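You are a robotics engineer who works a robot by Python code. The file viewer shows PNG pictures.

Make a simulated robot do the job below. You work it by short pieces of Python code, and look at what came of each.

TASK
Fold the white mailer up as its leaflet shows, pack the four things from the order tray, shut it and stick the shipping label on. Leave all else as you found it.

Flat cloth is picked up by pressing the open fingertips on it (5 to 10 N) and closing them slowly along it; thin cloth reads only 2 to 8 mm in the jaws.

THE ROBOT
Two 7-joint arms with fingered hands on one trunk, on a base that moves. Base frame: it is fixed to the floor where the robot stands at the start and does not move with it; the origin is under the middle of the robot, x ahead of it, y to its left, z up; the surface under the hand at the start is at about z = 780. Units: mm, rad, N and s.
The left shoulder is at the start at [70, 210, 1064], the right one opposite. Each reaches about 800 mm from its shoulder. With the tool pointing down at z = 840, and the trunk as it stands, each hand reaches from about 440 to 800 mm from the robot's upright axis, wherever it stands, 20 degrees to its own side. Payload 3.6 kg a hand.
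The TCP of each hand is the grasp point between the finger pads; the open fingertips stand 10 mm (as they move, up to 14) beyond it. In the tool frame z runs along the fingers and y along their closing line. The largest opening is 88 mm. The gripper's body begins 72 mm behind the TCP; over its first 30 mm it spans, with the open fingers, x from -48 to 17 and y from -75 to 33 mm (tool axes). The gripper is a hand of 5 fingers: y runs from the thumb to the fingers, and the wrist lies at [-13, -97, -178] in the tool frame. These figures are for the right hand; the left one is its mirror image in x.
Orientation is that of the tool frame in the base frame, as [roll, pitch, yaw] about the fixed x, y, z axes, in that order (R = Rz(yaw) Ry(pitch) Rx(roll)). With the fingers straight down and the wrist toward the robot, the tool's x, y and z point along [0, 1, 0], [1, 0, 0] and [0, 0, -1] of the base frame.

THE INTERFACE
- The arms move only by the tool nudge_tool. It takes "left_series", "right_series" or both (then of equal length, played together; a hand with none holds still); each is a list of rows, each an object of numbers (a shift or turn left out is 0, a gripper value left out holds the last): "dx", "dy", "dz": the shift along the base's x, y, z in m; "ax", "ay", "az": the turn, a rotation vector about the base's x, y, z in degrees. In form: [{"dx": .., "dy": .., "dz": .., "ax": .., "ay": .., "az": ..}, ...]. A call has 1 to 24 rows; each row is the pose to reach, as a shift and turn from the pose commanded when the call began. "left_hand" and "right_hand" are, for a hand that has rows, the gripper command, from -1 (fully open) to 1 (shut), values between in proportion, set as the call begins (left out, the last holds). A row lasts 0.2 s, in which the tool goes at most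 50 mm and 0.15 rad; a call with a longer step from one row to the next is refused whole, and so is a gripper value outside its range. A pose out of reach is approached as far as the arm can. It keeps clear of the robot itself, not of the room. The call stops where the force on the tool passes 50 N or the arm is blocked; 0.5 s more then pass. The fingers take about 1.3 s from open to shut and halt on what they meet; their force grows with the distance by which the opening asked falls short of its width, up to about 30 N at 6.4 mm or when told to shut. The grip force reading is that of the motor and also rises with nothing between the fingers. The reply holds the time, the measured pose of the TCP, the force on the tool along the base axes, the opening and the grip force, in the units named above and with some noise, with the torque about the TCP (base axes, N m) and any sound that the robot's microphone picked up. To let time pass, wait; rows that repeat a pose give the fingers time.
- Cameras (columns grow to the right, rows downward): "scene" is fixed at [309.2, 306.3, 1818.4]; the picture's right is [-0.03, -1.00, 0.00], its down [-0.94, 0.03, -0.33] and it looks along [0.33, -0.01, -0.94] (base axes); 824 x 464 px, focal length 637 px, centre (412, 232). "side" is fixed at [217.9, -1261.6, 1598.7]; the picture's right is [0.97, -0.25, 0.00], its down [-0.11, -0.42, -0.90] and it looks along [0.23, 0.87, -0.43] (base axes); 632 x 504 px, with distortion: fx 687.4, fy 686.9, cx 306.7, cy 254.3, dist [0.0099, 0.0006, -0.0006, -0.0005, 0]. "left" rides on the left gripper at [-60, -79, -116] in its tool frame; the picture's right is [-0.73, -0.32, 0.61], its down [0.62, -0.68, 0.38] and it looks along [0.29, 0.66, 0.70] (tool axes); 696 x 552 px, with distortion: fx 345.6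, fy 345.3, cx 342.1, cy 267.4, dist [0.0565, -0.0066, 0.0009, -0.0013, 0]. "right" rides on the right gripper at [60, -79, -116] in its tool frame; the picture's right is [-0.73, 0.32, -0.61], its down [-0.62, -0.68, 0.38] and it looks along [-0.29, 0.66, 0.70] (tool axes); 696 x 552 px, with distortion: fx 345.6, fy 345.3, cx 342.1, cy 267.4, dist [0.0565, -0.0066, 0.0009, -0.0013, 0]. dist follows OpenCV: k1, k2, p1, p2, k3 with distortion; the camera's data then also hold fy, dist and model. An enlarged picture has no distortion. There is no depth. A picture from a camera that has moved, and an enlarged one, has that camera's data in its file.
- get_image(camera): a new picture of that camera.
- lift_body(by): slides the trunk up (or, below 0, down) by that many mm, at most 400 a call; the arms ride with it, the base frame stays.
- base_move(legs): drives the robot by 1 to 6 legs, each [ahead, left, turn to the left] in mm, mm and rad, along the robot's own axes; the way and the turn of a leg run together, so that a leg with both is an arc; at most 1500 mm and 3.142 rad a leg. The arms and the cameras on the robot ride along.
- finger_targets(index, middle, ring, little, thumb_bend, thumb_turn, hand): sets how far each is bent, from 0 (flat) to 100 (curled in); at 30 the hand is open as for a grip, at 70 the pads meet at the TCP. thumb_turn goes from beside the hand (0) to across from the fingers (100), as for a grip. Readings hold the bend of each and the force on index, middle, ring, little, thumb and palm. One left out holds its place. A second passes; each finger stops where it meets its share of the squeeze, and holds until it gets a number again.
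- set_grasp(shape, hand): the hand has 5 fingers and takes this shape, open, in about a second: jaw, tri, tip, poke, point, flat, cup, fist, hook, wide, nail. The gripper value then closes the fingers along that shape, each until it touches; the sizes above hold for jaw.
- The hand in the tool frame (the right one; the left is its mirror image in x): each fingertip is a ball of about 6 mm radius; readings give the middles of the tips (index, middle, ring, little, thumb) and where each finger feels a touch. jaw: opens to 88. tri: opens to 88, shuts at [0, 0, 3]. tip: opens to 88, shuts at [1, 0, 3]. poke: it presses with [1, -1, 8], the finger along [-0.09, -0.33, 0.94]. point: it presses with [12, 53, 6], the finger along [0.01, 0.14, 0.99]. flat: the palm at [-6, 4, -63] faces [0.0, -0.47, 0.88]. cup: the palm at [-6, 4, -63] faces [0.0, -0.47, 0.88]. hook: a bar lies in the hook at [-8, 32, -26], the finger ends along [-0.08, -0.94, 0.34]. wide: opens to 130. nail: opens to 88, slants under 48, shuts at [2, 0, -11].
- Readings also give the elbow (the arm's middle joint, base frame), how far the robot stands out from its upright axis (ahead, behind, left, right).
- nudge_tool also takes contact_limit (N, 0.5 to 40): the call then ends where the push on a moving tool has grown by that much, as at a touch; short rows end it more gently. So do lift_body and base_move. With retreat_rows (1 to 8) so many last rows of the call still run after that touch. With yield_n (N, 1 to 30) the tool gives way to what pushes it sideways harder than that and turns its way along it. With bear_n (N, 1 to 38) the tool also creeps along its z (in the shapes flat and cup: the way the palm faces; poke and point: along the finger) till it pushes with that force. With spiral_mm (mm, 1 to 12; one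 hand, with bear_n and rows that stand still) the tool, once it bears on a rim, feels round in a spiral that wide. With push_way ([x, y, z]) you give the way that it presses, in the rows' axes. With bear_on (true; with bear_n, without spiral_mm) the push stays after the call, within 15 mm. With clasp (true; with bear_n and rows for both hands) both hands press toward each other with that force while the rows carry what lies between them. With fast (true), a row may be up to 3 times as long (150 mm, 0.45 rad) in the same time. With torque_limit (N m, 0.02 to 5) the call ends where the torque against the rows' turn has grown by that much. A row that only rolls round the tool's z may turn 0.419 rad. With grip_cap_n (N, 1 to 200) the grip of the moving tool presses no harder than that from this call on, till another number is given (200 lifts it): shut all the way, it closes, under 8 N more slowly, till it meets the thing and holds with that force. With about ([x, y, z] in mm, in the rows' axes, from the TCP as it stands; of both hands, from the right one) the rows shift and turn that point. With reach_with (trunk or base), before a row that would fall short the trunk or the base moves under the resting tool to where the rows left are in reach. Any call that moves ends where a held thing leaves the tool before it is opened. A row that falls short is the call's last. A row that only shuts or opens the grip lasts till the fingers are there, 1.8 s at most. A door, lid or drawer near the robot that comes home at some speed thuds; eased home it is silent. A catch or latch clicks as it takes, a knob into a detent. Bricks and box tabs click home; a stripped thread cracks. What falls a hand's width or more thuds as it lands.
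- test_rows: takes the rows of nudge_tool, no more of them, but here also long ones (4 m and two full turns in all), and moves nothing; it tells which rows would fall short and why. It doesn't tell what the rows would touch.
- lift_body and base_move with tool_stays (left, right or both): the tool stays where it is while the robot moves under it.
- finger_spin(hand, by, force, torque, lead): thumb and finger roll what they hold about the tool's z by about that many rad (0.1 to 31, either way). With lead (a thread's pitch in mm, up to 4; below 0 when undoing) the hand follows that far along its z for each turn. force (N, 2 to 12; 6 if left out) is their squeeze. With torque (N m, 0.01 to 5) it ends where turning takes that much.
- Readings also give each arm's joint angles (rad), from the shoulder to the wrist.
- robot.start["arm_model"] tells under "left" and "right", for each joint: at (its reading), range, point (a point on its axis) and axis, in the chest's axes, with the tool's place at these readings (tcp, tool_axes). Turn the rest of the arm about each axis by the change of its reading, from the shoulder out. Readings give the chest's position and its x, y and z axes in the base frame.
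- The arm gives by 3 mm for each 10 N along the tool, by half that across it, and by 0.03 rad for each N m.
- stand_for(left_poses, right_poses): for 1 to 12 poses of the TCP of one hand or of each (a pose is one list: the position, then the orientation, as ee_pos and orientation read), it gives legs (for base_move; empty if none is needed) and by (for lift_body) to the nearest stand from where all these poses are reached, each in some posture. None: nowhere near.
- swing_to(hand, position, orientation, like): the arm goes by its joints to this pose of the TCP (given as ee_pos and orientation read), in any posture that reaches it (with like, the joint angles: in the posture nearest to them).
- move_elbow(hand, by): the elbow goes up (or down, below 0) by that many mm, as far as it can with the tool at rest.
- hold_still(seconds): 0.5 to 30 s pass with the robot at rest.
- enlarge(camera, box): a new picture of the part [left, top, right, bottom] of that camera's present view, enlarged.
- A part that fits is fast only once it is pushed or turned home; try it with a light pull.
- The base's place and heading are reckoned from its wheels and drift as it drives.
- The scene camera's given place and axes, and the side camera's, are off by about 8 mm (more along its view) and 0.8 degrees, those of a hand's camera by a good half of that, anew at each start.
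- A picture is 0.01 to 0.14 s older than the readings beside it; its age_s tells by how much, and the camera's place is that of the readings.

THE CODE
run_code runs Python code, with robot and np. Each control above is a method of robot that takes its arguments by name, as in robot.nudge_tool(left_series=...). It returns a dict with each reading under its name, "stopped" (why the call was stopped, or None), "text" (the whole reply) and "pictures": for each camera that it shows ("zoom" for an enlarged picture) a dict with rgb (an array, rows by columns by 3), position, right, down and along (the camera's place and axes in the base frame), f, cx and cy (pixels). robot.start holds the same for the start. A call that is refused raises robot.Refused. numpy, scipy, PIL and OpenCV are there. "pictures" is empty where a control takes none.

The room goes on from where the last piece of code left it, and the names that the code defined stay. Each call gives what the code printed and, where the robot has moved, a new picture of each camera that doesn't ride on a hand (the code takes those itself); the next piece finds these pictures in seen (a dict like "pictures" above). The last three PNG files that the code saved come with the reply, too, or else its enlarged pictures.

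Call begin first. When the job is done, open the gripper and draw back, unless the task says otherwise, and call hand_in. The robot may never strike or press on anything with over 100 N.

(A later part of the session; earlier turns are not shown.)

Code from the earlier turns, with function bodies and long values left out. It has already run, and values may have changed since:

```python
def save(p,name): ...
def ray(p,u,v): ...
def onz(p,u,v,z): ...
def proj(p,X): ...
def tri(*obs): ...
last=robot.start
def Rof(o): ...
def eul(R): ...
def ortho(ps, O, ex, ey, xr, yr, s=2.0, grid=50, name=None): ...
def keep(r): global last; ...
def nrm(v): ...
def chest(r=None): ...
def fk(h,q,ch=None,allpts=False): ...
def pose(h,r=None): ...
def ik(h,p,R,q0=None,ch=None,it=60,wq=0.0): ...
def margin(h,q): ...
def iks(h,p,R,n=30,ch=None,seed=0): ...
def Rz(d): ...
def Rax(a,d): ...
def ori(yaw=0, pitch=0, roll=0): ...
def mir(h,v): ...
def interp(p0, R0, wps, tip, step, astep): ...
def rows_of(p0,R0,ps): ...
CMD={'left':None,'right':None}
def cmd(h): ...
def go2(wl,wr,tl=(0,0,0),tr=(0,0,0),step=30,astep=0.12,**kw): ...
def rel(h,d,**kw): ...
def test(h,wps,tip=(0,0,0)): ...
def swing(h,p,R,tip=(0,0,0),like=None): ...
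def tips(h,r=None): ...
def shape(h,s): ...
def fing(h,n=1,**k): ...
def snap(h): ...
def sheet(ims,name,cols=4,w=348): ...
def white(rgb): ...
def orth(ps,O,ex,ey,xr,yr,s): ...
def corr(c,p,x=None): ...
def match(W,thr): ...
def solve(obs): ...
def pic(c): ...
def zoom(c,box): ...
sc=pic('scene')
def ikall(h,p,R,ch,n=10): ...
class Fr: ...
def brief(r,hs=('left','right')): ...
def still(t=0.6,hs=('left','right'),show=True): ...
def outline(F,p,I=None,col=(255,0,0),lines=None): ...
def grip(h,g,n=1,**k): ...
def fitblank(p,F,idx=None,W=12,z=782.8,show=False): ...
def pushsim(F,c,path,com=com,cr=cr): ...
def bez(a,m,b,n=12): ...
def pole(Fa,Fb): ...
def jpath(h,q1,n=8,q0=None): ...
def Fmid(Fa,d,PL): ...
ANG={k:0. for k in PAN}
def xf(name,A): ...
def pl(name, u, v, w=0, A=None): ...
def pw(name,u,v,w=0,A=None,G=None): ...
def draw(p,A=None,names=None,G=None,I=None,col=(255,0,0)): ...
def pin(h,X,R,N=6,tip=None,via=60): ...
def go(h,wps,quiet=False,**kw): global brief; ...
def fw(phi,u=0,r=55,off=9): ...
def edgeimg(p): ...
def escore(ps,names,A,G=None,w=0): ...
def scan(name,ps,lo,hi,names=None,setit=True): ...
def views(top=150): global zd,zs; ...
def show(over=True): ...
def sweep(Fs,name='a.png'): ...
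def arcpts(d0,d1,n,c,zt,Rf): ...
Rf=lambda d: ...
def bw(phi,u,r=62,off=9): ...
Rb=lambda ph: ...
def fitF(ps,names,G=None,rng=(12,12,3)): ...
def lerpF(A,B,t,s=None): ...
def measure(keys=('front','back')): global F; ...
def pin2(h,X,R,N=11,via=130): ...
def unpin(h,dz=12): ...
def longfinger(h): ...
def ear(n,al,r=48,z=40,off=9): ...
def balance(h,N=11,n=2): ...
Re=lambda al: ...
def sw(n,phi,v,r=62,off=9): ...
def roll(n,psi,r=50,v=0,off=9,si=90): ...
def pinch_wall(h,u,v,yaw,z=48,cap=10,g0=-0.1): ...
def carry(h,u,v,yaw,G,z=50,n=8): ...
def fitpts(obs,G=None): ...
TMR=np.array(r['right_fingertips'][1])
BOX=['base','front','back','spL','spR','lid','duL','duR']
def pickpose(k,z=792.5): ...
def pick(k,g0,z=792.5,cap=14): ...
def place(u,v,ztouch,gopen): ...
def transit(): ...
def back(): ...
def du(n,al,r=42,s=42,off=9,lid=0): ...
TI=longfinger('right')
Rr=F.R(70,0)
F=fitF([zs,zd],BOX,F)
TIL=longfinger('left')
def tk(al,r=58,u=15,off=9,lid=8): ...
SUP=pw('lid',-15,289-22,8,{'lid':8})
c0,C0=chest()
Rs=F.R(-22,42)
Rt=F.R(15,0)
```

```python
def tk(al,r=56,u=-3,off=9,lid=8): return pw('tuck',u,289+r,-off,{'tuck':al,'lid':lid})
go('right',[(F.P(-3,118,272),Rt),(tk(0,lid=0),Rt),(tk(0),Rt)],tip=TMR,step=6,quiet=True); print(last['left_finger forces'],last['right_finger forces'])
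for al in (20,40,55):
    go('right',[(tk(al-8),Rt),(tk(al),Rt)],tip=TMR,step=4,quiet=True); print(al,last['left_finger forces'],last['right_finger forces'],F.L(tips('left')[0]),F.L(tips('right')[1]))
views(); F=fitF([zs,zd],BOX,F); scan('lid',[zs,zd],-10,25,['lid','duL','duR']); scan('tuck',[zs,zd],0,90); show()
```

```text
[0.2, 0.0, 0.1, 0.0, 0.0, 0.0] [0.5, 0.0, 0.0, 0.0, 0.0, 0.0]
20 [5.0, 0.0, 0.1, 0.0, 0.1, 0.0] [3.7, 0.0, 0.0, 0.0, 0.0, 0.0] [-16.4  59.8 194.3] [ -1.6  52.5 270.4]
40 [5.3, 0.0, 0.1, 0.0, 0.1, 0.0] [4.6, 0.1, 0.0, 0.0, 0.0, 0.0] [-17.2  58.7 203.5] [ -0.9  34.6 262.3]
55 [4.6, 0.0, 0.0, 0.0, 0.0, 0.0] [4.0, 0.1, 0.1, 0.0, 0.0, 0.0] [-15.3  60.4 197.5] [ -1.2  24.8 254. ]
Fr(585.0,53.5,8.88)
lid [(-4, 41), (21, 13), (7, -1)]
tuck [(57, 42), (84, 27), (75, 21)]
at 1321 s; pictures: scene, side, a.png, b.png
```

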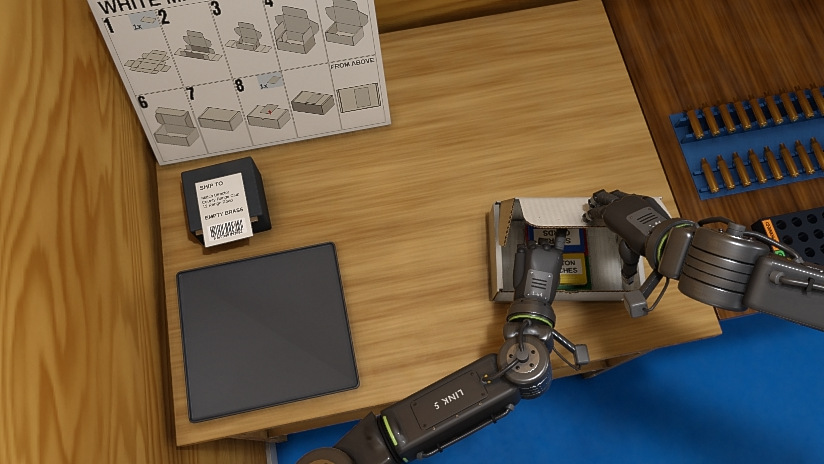

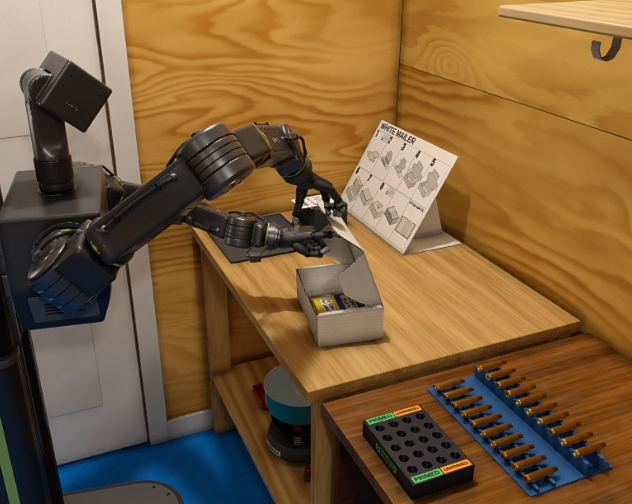

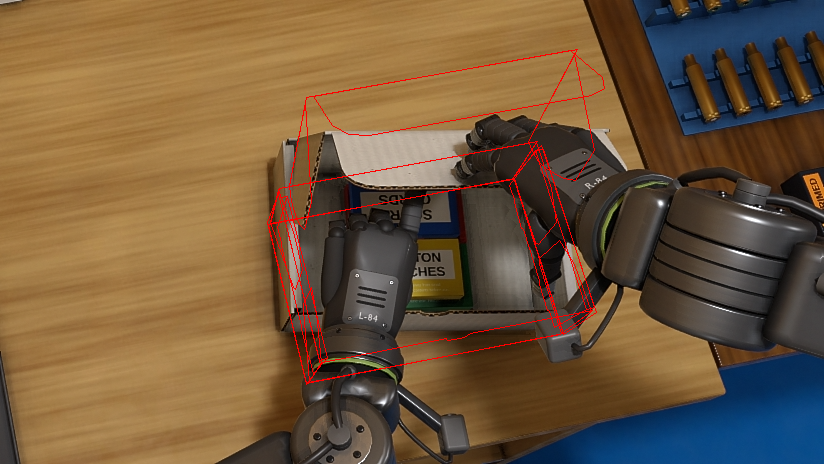

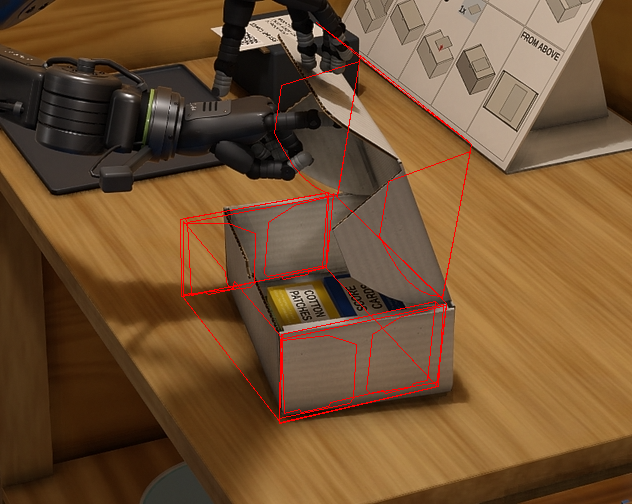

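```python
def fitA(ps,names,keys,it=3):
    for st in (4,2,1):
        for k in range(it*3):
            best=(escore(ps,names,{}),None)
            import itertools
            for d in itertools.product((-1,0,1),repeat=len(keys)):
                A={n:ANG[n]+st*x for n,x in zip(keys,d)}; s=escore(ps,names,A)
                if s>best[0]+1e-6: best=(s,A)
            if best[1] is None: break
            ANG.update(best[1])
    print({k:ANG[k] for k in keys})
a=onz(zs,287,317,862); b=onz(zd,279,334,862); print(a,b)
th=np.degrees(np.arctan2(-(b-a)[0]*-1,-(b-a)[1])); print(th)
mid=(a+b)/2; t=np.radians(th); G=Fr(mid[0]+73*np.cos(t),mid[1]+73*np.sin(t),th); print(G)
F=fitF([zs,zd],BOX,G)
scan('lid',[zs,zd],10,50,['lid','duR']); scan('tuck',[zs,zd],0,90); scan('duL',[zs,zd],60,110); scan('duR',[zs,zd],60,110); show()
print(F.L(tips('left')[0]),F.L(tips('right')[0]),F.L(tips('right')[1]), pl('lid',0,289))
still()
```

```text
[535.2 177.2 862. ] [531.4 -61.2 862. ]
-0.9303335563296236
Fr(606.3,56.8,-0.93)
Fr(611.3,57.8,-1.68)
lid [(25, 48), (36, 28), (42, 12)]
tuck [(32, 52), (24, 31), (11, 23)]
duL [(82, 20), (62, 7), (70, 0)]
duR [(93, 8), (99, 3), (61, 2)]
[-24.5  22.1 197.5] [-14.3 -23.6 253.7] [ -4.5 -10.5 254. ] [  0.   27.6 207.6]
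L p=[590.  102.7 908.3] F=[-3.4 -0.4 -3. ] ff=[4.2, 0.0, 0.0, 0.1, 0.0, 0.0] w=45.7 q=[0.92, 0.81, -1.18, 2.06, -0.12, -0.94, 1.29]
R p=[ 552.    51.9 1039.9] F=[3.3 0.  2. ] ff=[3.8, 0.1, 0.0, 0.0, 0.0, 0.1] w=85.1 q=[2.26, 0.19, -2.06, 1.57, 1.72, -0.87, 0.97]
at 1322 s; pictures: scene, side, a.png, b.png
```

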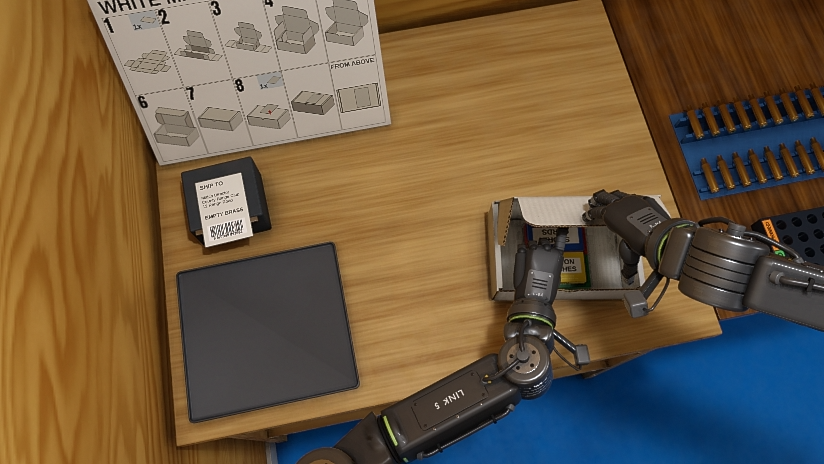

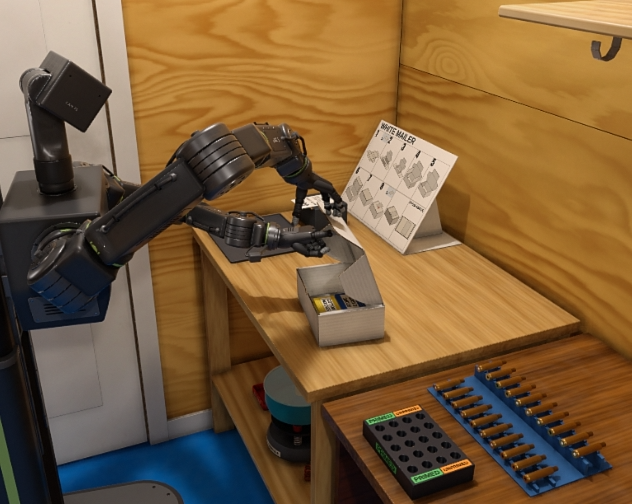

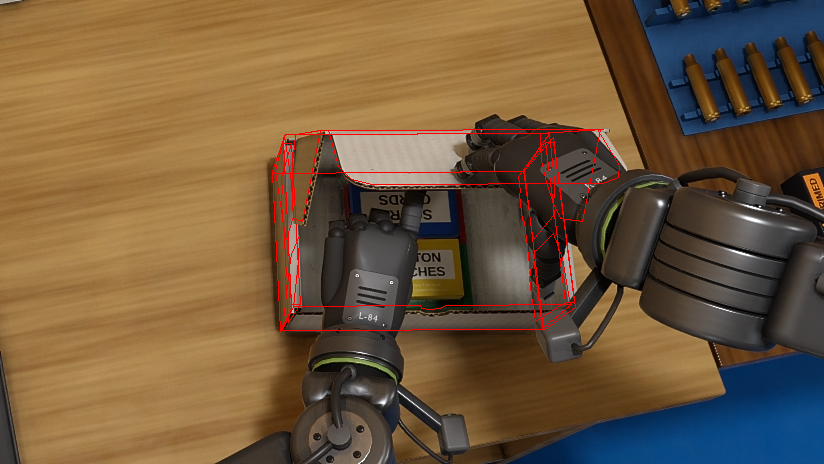

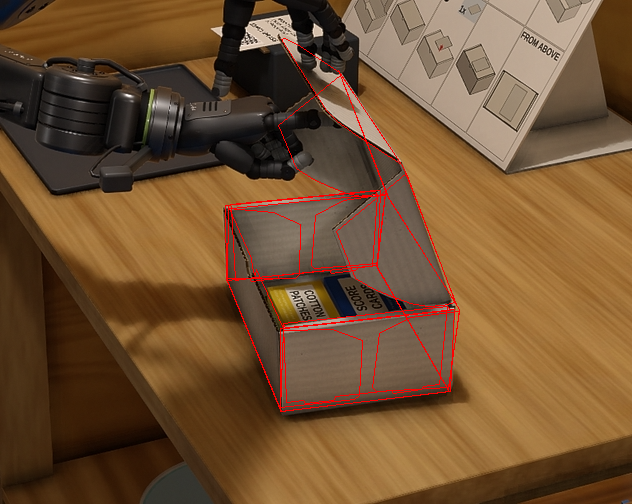

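```python
IX=np.array([4.9,49,3.])
pS,RS=cmd('left'); SUPc=pS+RS@TIL; print(F.L(SUPc))
yawS=-22+8.12+1.68
def tk(al,r=58,u=-16,off=9,lid=25): return pw('tuck',u,289+r,-off,{'tuck':al,'lid':lid})
for al,r_,pit in ((46,63,46),(58,59,50),(70,58,54)):
    go2([(SUPc,F.R(yawS,pit))],[(tk(al,r_),Rt)],TIL,IX,step=3,astep=0.02)
    print(al,F.L(tips('left')[0]),F.L(tips('right')[0]))
views(); F=fitF([zs,zd],BOX,F); scan('lid',[zs,zd],10,32,['lid','duR']); scan('tuck',[zs,zd],40,100); show()
```

```text
[-24.4  23.1 194. ]
L p=[597.  102.1 904.8] F=[-2.3 -1.2 -2.2] ff=[3.8, 0.0, 0.0, 0.0, 0.0, 0.0] w=44.7 q=[0.86, 0.79, -1.16, 2.03, -0.25, -0.9, 1.35]
R p=[ 542.2   50.5 1027. ] F=[ 2.  -1.9  3.2] ff=[3.7, 0.1, 0.0, 0.0, 0.0, 0.0] w=85.2 q=[2.26, 0.2, -2.08, 1.63, 1.68, -0.85, 1.04]
46 [-19.4  20.2 201.8] [-11.  -31.6 240.2]
L p=[602.1 100.5 901.5] F=[-1.   1.1 -0.9] ff=[1.4, 0.1, 0.0, 0.0, 0.0, 0.1] w=40.3 q=[0.83, 0.78, -1.16, 2.0, -0.38, -0.86, 1.42]
R p=[ 540.9   51.  1015.6] F=[ 1.7 -0.3  3. ] ff=[3.5, 0.0, 0.0, 0.0, 0.0, 0.1] w=84.1 q=[2.21, 0.22, -2.04, 1.65, 1.6, -0.87, 1.08]
58 [-24.   22.6 194.1] [-12.8 -34.1 229.1]
L p=[605.2  99.4 899.4] F=[-1.7  0.2 -0.8] ff=[1.9, 0.0, 0.0, 0.0, 0.0, 0.0] w=39.4 q=[0.77, 0.75, -1.13, 1.96, -0.54, -0.82, 1.5]
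R p=[ 538.5   51.4 1003.3] F=[-0.3 -0.1  3.5] ff=[3.7, 0.0, 0.1, 0.0, 0.0, 0.0] w=84.1 q=[2.2, 0.22, -2.05, 1.67, 1.57, -0.86, 1.11]
70 [-27.1  21.2 192.2] [-12.4 -38.1 217.7]
Fr(621.8,54.3,-5.06)
lid [(31, 125), (20, 1)]
tuck [(54, 60), (40, 16), (66, 4)]
at 1328 s; pictures: scene, side, a.png, b.png
```

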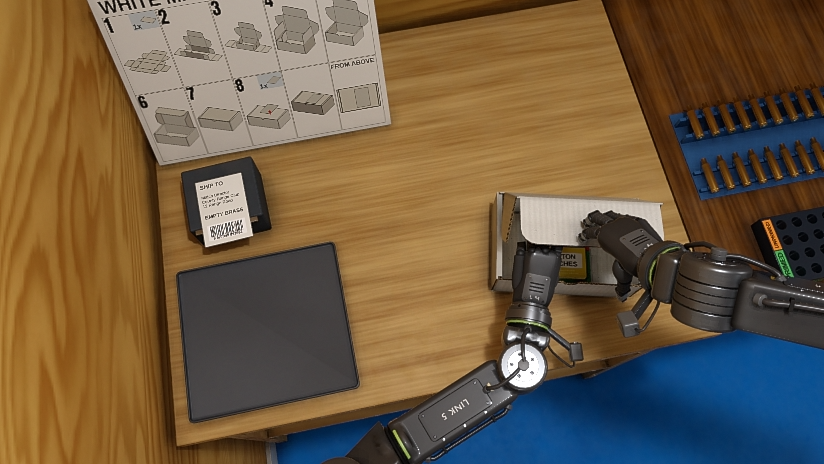

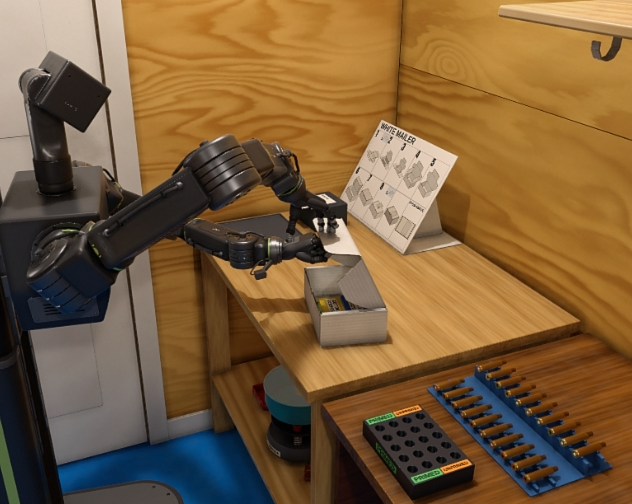

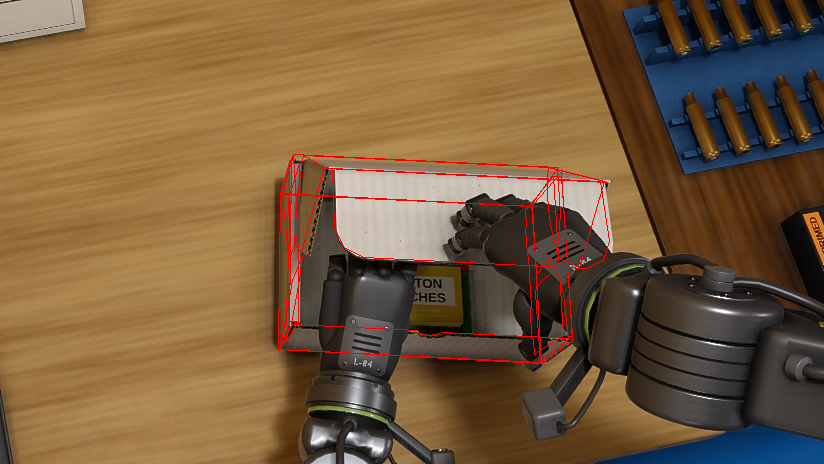

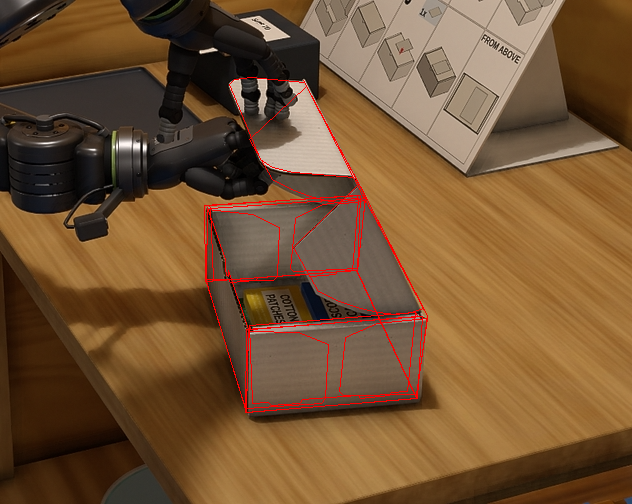

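```python
print(F.L(tips('left')[0]),F.L(tips('right')[0]),F.L(tk(54,58,lid=31)),F.L(cmd('right')[0]+Rt@IX))
yawS=-22+8.12+5.06
u0=F.L(tips('right')[0])[0]
for al,r_,pit in ((66,60,58),(78,60,62)):
    go2([(SUPc+[0,0,-1],F.R(yawS,pit))],[(tk(al,r_,u=u0,off=6,lid=31),Rt)],TIL,IX,step=3,astep=0.02)
    print(al,F.L(tips('left')[0]),F.L(tips('right')[0]))
views(); F=fitF([zs,zd],BOX,F); scan('lid',[zs,zd],20,45,['lid','duR']); scan('tuck',[zs,zd],50,100); show(); still()
```

```text
[-30.8   8.8 192.2] [-12.7 -49.6 217.7] [-16.  -41.5 219.6] [-16.7 -42.2 215.6]
L p=[613.5  98.3 895.9] F=[-0.9  0.5 -3.5] ff=[3.6, 0.1, 0.0, 0.0, 0.0, 0.1] w=41.1 q=[0.72, 0.72, -1.1, 1.91, -0.68, -0.78, 1.58]
R p=[534.2  46.4 991.5] F=[0.5 1.2 6.1] ff=[0.2, 5.1, 0.0, 0.1, 0.0, 0.1] w=85.4 q=[2.2, 0.23, -2.07, 1.71, 1.52, -0.84, 1.16]
66 [-30.2  11.3 195. ] [ -6.5 -53.1 204. ]
L p=[617.8  97.7 892.4] F=[ 0.6  0.1 -3.2] ff=[3.9, 0.1, 0.0, 0.0, 0.0, 0.0] w=39.7 q=[0.68, 0.69, -1.07, 1.86, -0.83, -0.75, 1.67]
R p=[533.9  48.5 979.1] F=[-1.2 -1.3  4.1] ff=[0.1, 3.5, 0.0, 0.0, 0.1, 0.0] w=86.6 q=[2.18, 0.23, -2.08, 1.72, 1.49, -0.83, 1.18]
78 [-21.1   8.8 190.1] [-14.5 -44.8 194.4]
Fr(628.3,45.3,-10.81)
lid [(34, 88), (22, 15), (45, -8)]
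tuck [(55, 5), (71, 2), (66, 2)]
L p=[616.9  95.7 893.7] F=[ 0.7 -1.4 -4.4] ff=[3.8, 0.0, 0.0, 0.1, 0.1, 0.0] w=41.7 q=[0.68, 0.69, -1.07, 1.86, -0.83, -0.75, 1.67]
R p=[534.5  46.6 978.8] F=[-1.   0.5  3.9] ff=[0.1, 3.9, 0.1, 0.0, 0.1, 0.0] w=87.9 q=[2.18, 0.23, -2.08, 1.72, 1.49, -0.83, 1.18]
at 1332 s; pictures: scene, side, a.png, b.png
```

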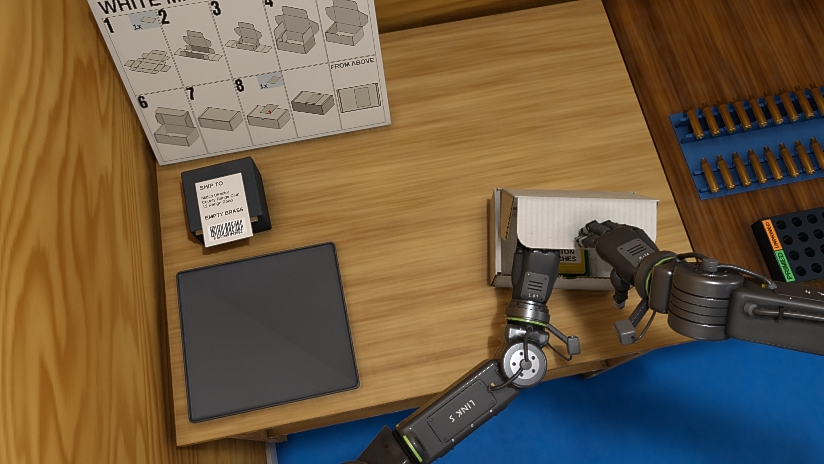

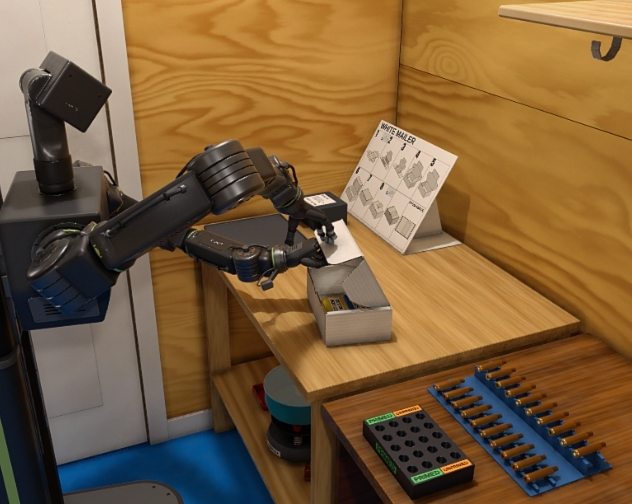

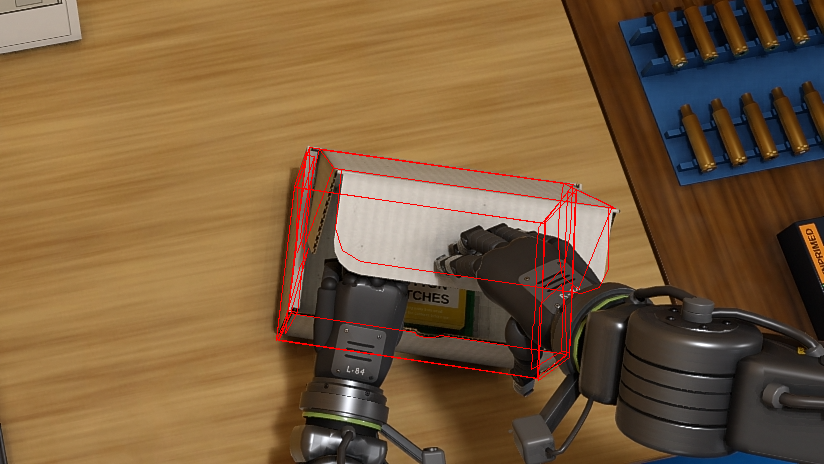

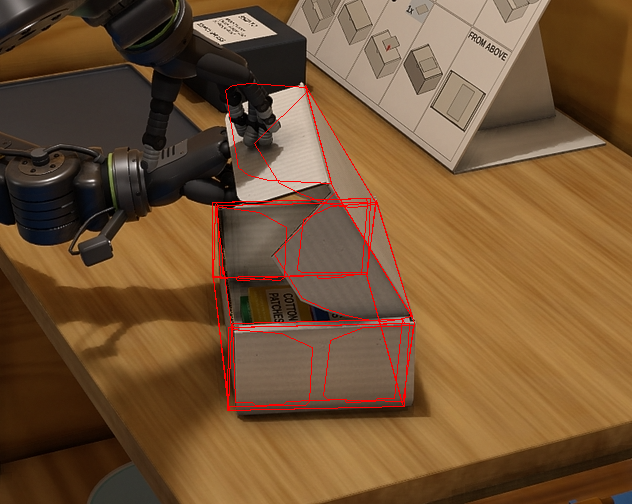

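```python
def refit(ps,keys=('lid','tuck'),n=2):
    global F
    for i in range(n):
        fitA(ps,['lid','tuck','duL','duR'],list(keys))
        F=fitF(ps,BOX+['lid','tuck'],F)
views()
a=onz(zd,236,330,862); b=onz(zd,413,322,862); print(a,b,onz(zd,238,414,780),onz(zd,413,407,780))
F=Fr(631,40,-8); ANG.update(lid=35,tuck=72)
refit([zs,zd]); show()
print(F.L(tips('left')[0]),F.L(tips('right')[1]),pl('lid',0,289))
save(pic('left'),'c.png')
```

```text
[547.5 -62.7 862. ] [689.4 -84.1 862. ] [551.  -59.8 780. ] [694.2 -83.7 780. ]
{'lid': 32, 'tuck': 74}
Fr(629.5,56.0,-3.62)
{'lid': 32, 'tuck': 80}
Fr(629.0,56.0,-3.75)
[-33.6   4.9 192.4] [ -1.2 -43.3 192.4] [  0.   12.2 200.5]
at 1332 s; pictures: a.png, b.png, c.png
```

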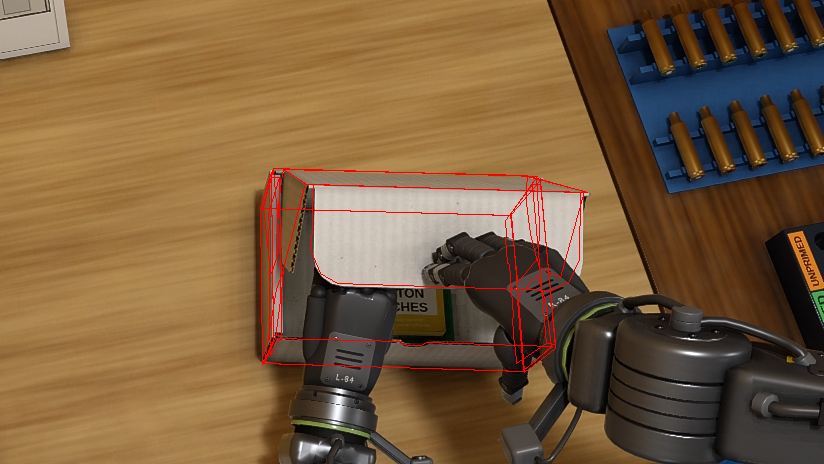

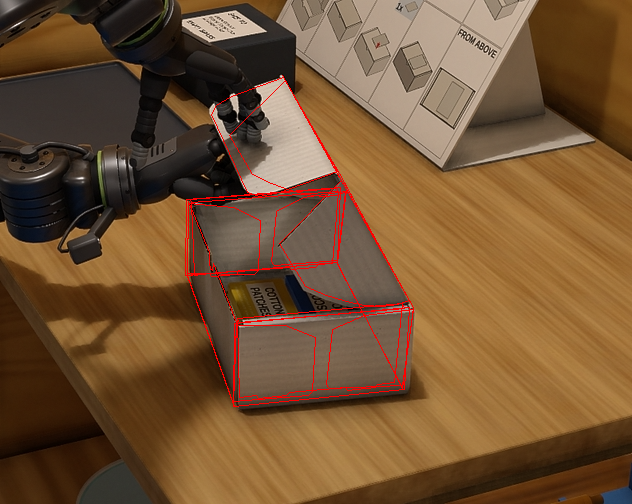

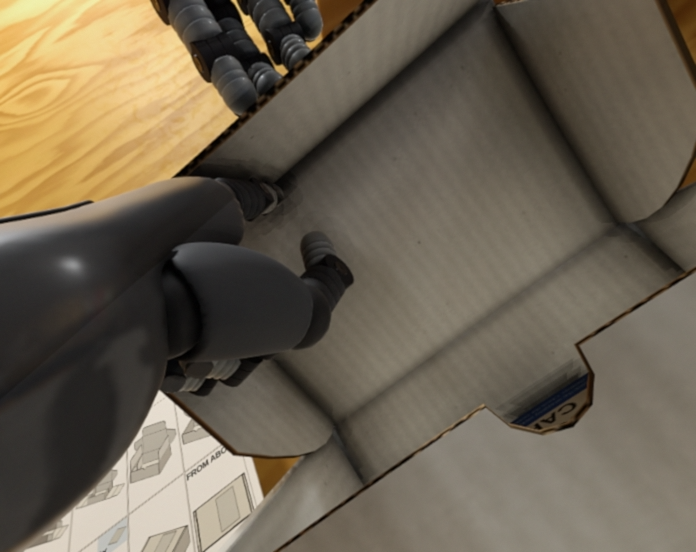

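```python
RS=cmd('left')[1]
go('left',[(F.P(-33,-3,184),RS),(F.P(-36,-15,176),RS)],tip=TIL,step=2); brief(last,('right',))
go('left',[(F.P(-60,-95,146),RS)],tip=TIL,step=10); brief(last,('right',))
views(); refit([zs,zd]); scan('duL',[zs,zd],60,110); scan('duR',[zs,zd],60,110); show()
print(F.L(tips('right')[1]),pl('lid',0,289))
save(pic('left'),'c.png')
```

```text
L p=[598.5 107.4 877.7] F=[-0.3  0.6  0.2] ff=[0.0, 0.0, 0.0, 0.1, 0.1, 0.0] w=40.3 q=[0.61, 0.73, -1.07, 1.89, -0.92, -0.76, 1.74]
R p=[534.7  47.5 978.7] F=[-0.9  1.2  2.4] ff=[0.1, 2.4, 0.1, 0.0, 0.0, 0.1] w=87.6 q=[2.17, 0.23, -2.08, 1.72, 1.49, -0.83, 1.18]
L p=[520.8 135.4 848.9] F=[ 0.2 -0.4 -0.1] ff=[0.0, 0.1, 0.1, 0.0, 0.1, 0.1] w=40.3 q=[0.41, 0.9, -1.09, 2.09, -1.1, -0.86, 1.85]
R p=[535.2  47.  978.6] F=[-0.7 -0.4  2.1] ff=[0.0, 2.1, 0.0, 0.0, 0.1, 0.1] w=87.6 q=[2.17, 0.23, -2.08, 1.71, 1.49, -0.83, 1.18]
{'lid': 33, 'tuck': 79}
Fr(629.0,54.5,-2.75)
{'lid': 33, 'tuck': 77}
Fr(629.0,54.5,-2.75)
duL [(82, 6), (65, 1), (103, -1)]
duR [(79, 23), (89, 18), (62, 0)]
[ -1.2 -44.6 193.2] [  0.   10.1 199.4]
at 1338 s; pictures: scene, side, a.png, b.png, c.png
```

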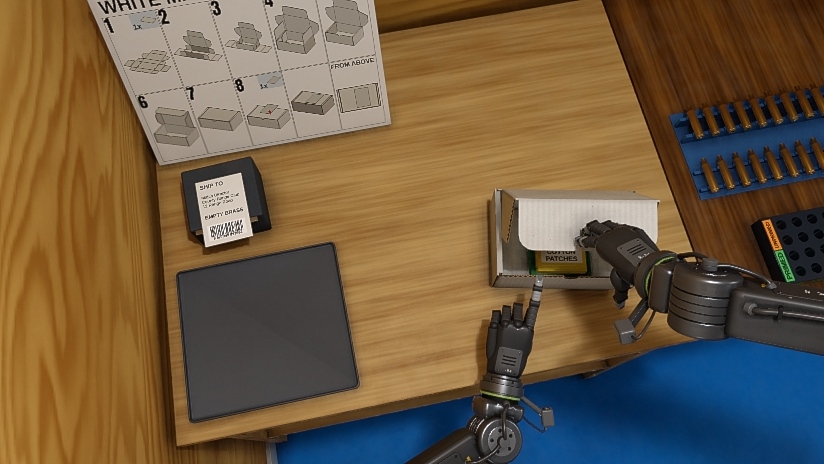

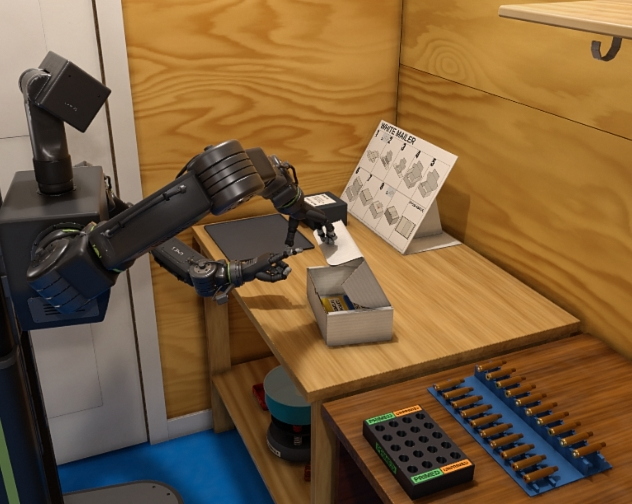

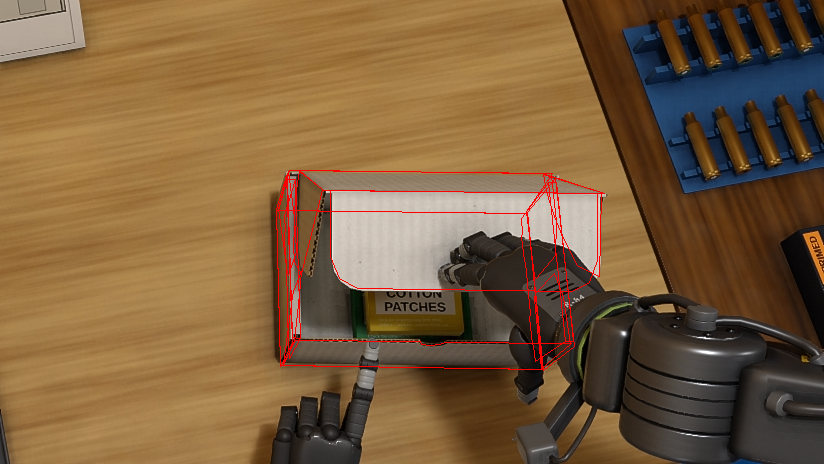

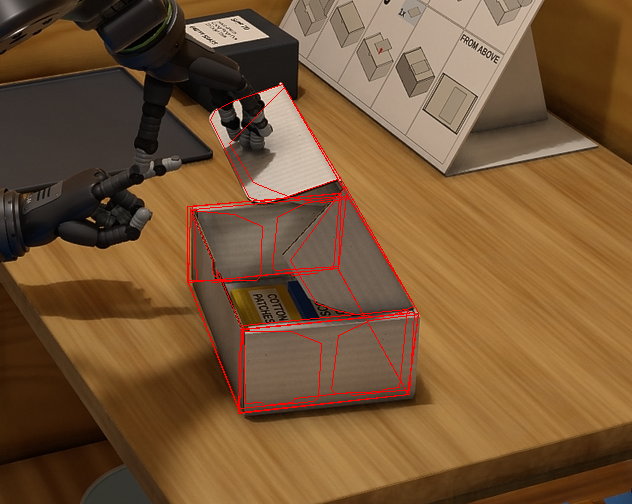

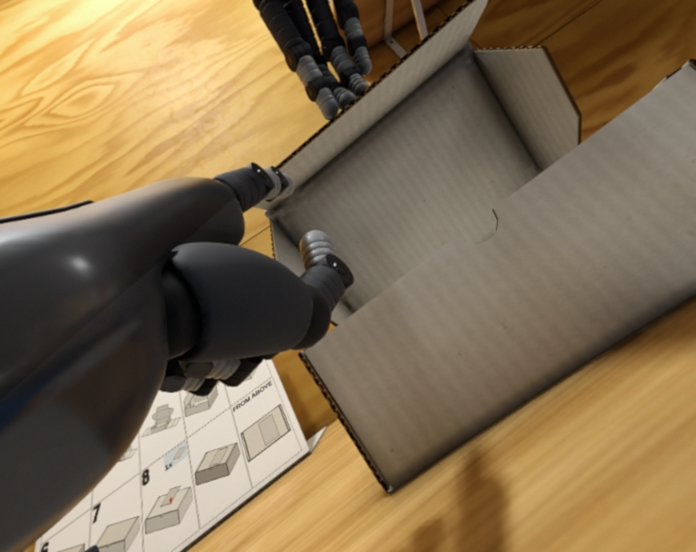

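```python
Rl=F.R(-60,0)
go('left',[(F.P(-130,-110,150),F.R(-25,45)),(F.P(-200,-40,140),F.R(-50,10)),(F.P(-190,20,125),Rl)],tip=TIL,step=20)
c=F.P(-105,40,100); uv=proj(sc,c)[0]; z1=zoom('scene',[uv[0]-70,uv[1]-40,uv[0]+70,uv[1]+40]); 
pL2=pic('left'); uv=proj(pL2,c)[0]; print(uv)
save(z1,'a.png'); save(pL2,'b.png'); draw(z1,names=['duL','spL','lid']).save('c.png')
```

```text
L p=[628.8 321.3 887. ] F=[-0.1 -0.3 -0.1] ff=[0.0, 0.1, 0.0, 0.0, 0.1, 0.0] w=40.3 q=[1.82, 0.76, -2.2, 0.94, -0.51, 1.04, 1.87]
[309.7 115.7]
at 1342 s; pictures: scene, side, a.png, b.png, c.png
```

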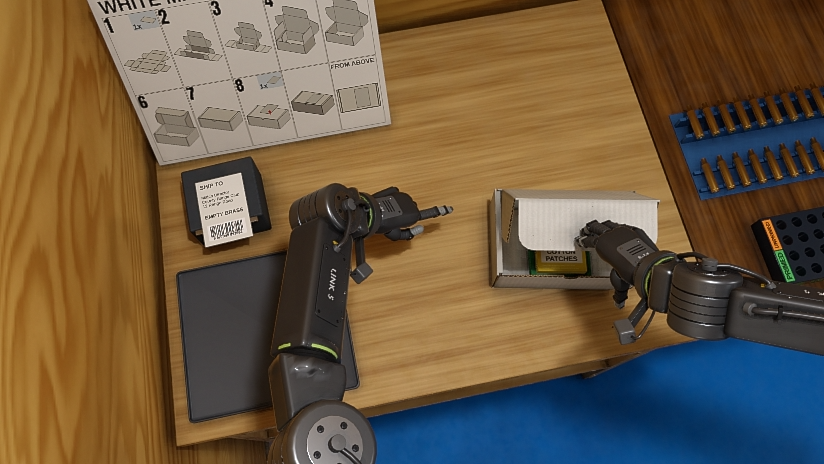

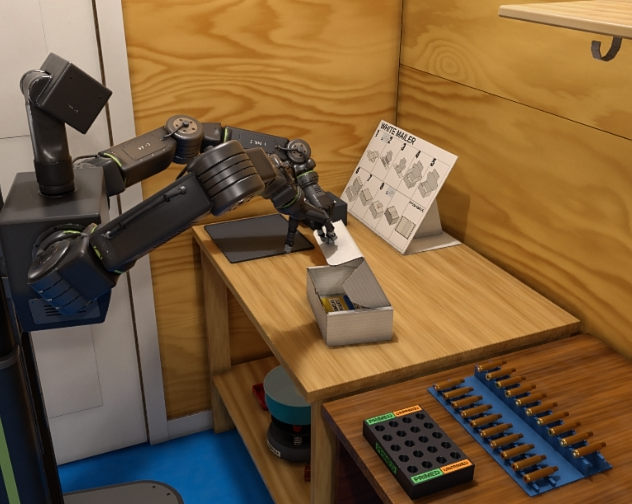

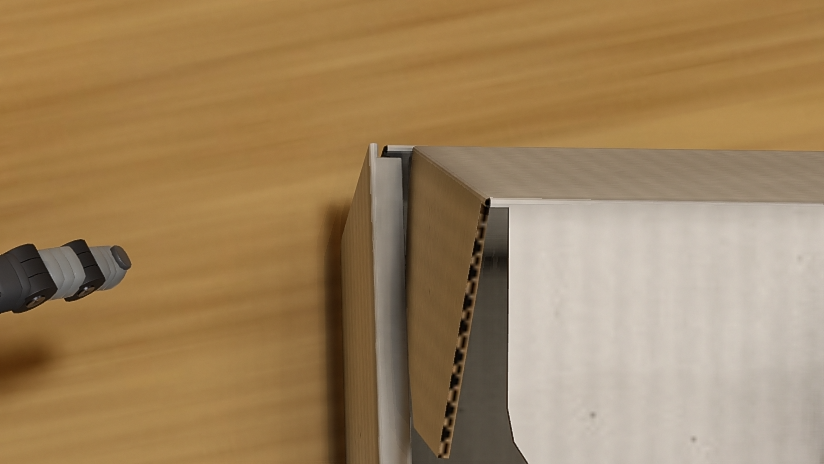

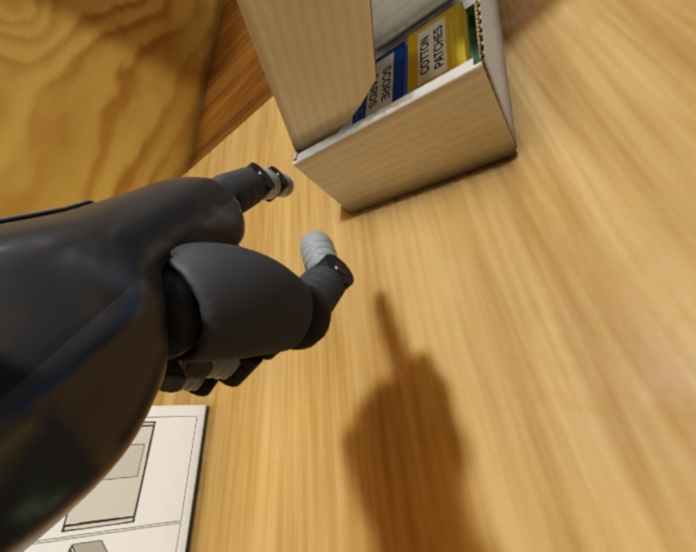

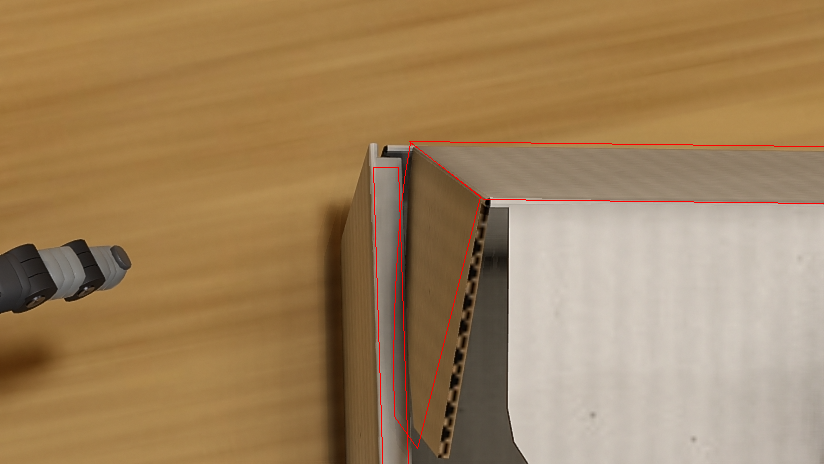

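```python
TMR=np.array([-9,49.3,3.5])
Rt=cmd('right')[1]
go('right',[(F.P(0,-42,215),Rt),(F.P(0,-25,240),Rt),(F.P(0,-5,265),Rt),(F.P(0,5,300),Rt)],tip=TMR,step=4)
go('right',[(F.P(150,-40,300),F.R(30,0)),(F.P(240,-60,200),F.R(40,0))],tip=TMR,step=25,quiet=True)
views(); F=fitF([zs,zd],BOX,F); scan('lid',[zs,zd],-10,40,['lid']); scan('tuck',[zs,zd],20,90); scan('duL',[zs,zd],60,110); scan('duR',[zs,zd],60,110); refit([zs,zd],n=1); show()
```

```text
R p=[ 585.4   43.6 1085.7] F=[-0.4  0.9  0.1] ff=[0.0, 0.1, 0.1, 0.0, 0.1, 0.0] w=87.6 q=[2.19, 0.2, -1.92, 1.34, 1.77, -1.03, 0.75]
Fr(634.0,53.5,-3.38)
lid [(24, 58), (-5, 5), (36, -11)]
tuck [(55, 90), (81, 5), (32, -13)]
duL [(80, 16), (110, 1)]
duR [(70, 12), (86, 4), (80, 4)]
{'lid': 24.0, 'tuck': 55.0}
Fr(634.0,53.5,-3.12)
at 1353 s; pictures: scene, side, a.png, b.png
```

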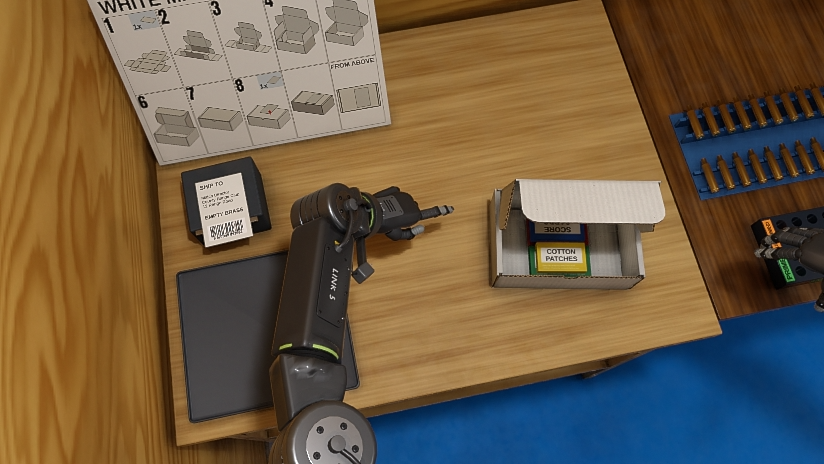

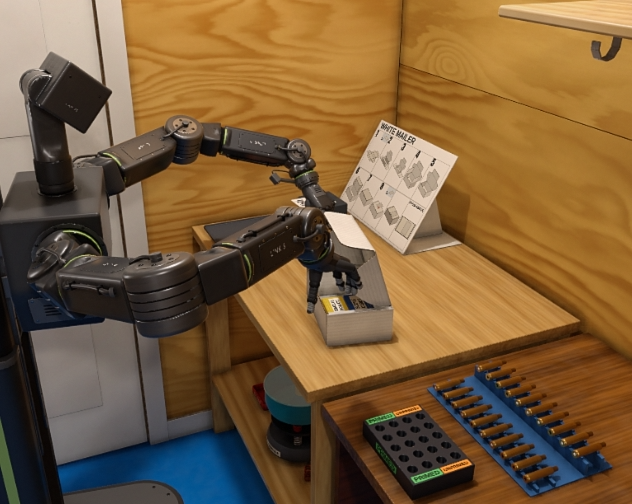

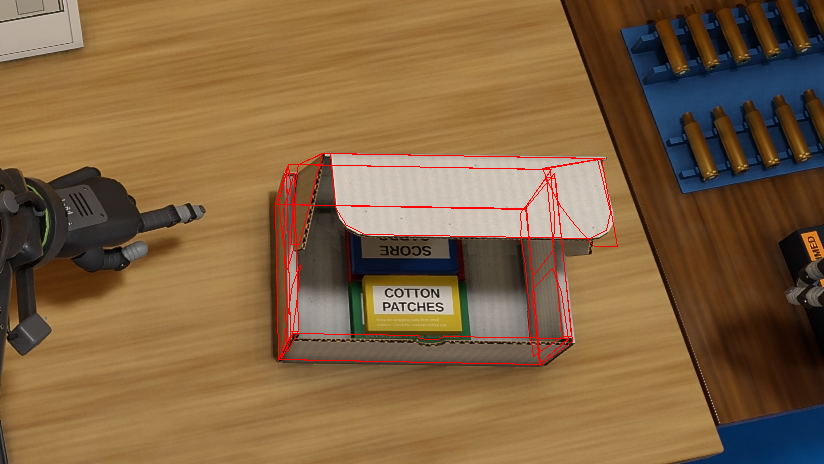

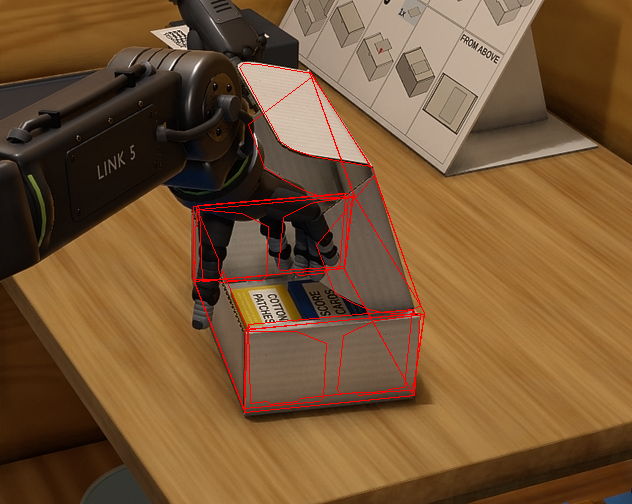

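```python
Rd=F.R(5,5)
go('right',[(F.P(150,-110,160),F.R(20,0)),(F.P(-27,-100,130),Rd),(F.P(-27,-56,105),Rd)],tip=TMR,step=22,quiet=True)
go('right',[(F.P(-27,-55,62),Rd)],tip=TMR,step=6,contact_limit=3)
print([F.L(t) for t in tips('right')])
rel('right',[-45,0,0],step=4)
views(); F=fitF([zs,zd],BOX,Fr(597,54,0)); show()
```

```text
R p=[530.9  91.5 843.2] F=[ 0.2 -0.9 -0.5] ff=[0.0, 0.0, 0.0, 0.0, 0.0, 0.0] w=87.6 q=[1.82, -0.01, -2.08, 1.62, 1.0, -1.14, 1.86]
[array([-41.5, -55.2,  62.6]), array([-27.4, -54.8,  61.9]), array([-13.3, -53.1,  65.1]), array([  0. , -55.9,  80.3]), array([ -28.8, -154.9,   54.1])]
R p=[486.9  92.5 843.6] F=[ 1.1 -0.1 -0.2] ff=[0.4, 0.0, 0.0, 0.0, 0.1, 0.0] w=86.2 q=[1.86, -0.02, -2.08, 1.78, 0.99, -1.22, 2.0]
Fr(606.0,60.0,6.25)
at 1362 s; pictures: scene, side, a.png, b.png
```

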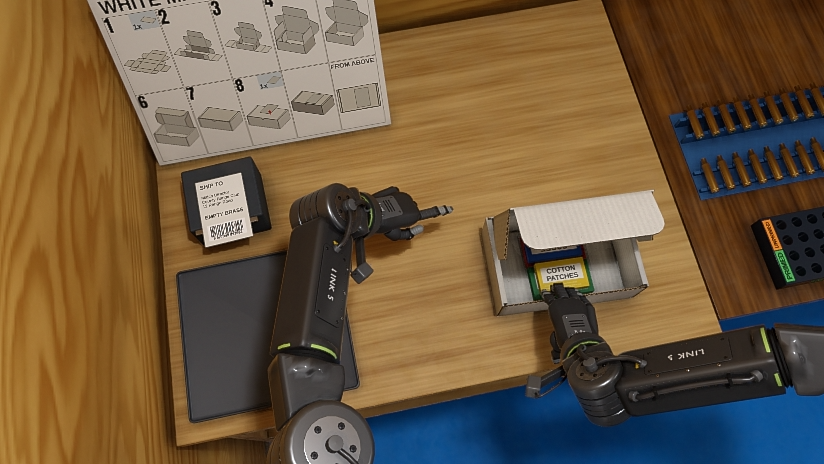

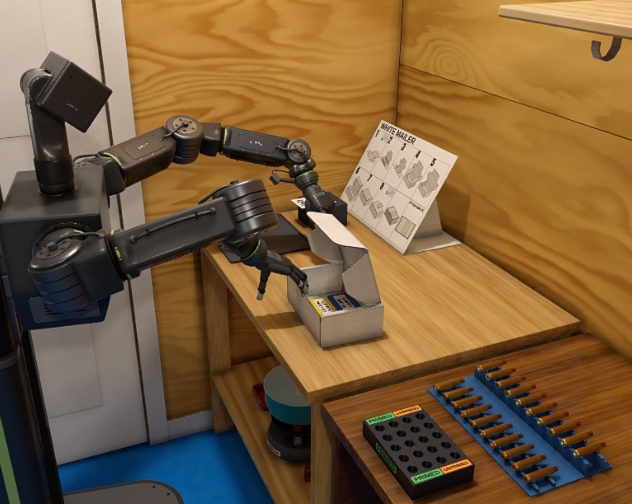

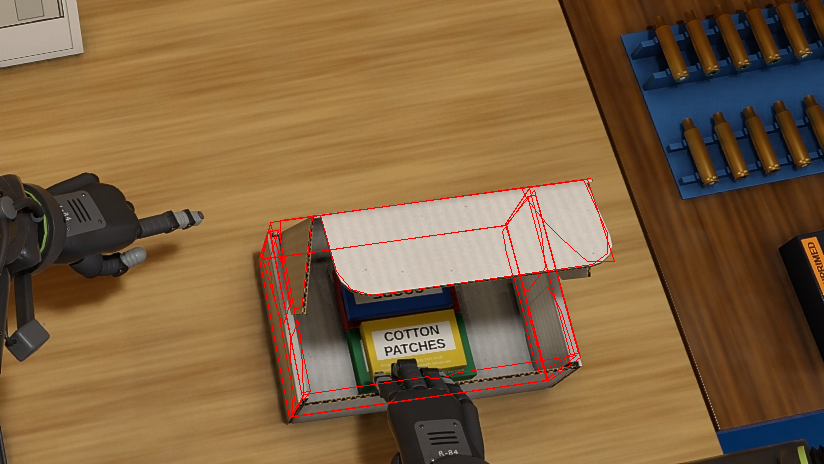

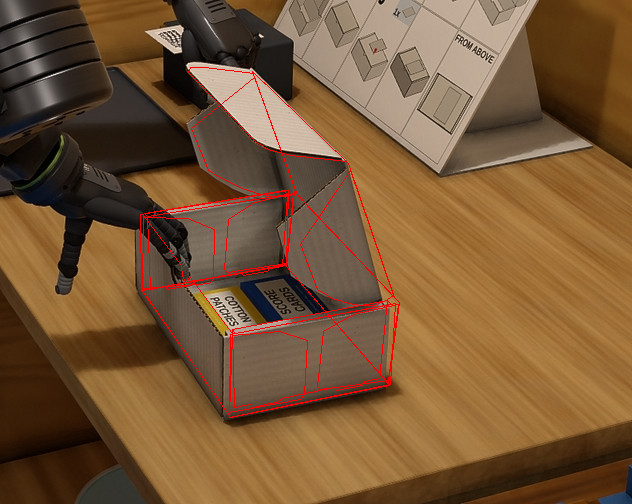

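```python
p,R=cmd('right'); t=p+R@TMR
go('right',[(t+[-45,0,0],ori(13,3))],tip=TMR,step=4,astep=0.02)
rel('right',[6,1,0],step=3,quiet=True); rel('right',[0,0,50],step=8,quiet=True)
p,R=cmd('right'); go('right',[(p+[0,-60,40],ori(25,0)),(p+[40,-200,100],ori(35,0))],step=25)
views(); F=fitF([zs,zd],BOX,Fr(558,66,11)); scan('lid',[zs,zd],10,40,['lid']); scan('tuck',[zs,zd],40,70); refit([zs,zd],n=1); show()
```

```text
R p=[441.4  81.8 844.5] F=[1.4 0.  1. ] ff=[0.6, 0.0, 0.1, 0.0, 0.0, 0.1] w=85.5 q=[1.9, 0.06, -2.09, 1.99, 0.92, -1.15, 1.97]
R p=[ 487.7 -118.3  994.2] F=[ 0.2 -0.1  0.8] ff=[0.0, 0.0, 0.0, 0.0, 0.1, 0.0] w=86.6 q=[2.24, 0.86, -2.09, 2.08, 1.57, -0.83, 0.65]
Fr(554.5,64.5,17.25)
lid [(21, 67), (30, 12), (10, 5)]
tuck [(57, 48), (70, -3), (40, -28)]
{'lid': 21.0, 'tuck': 57.0}
Fr(554.5,64.5,17.00)
at 1371 s; pictures: scene, side, a.png, b.png
```

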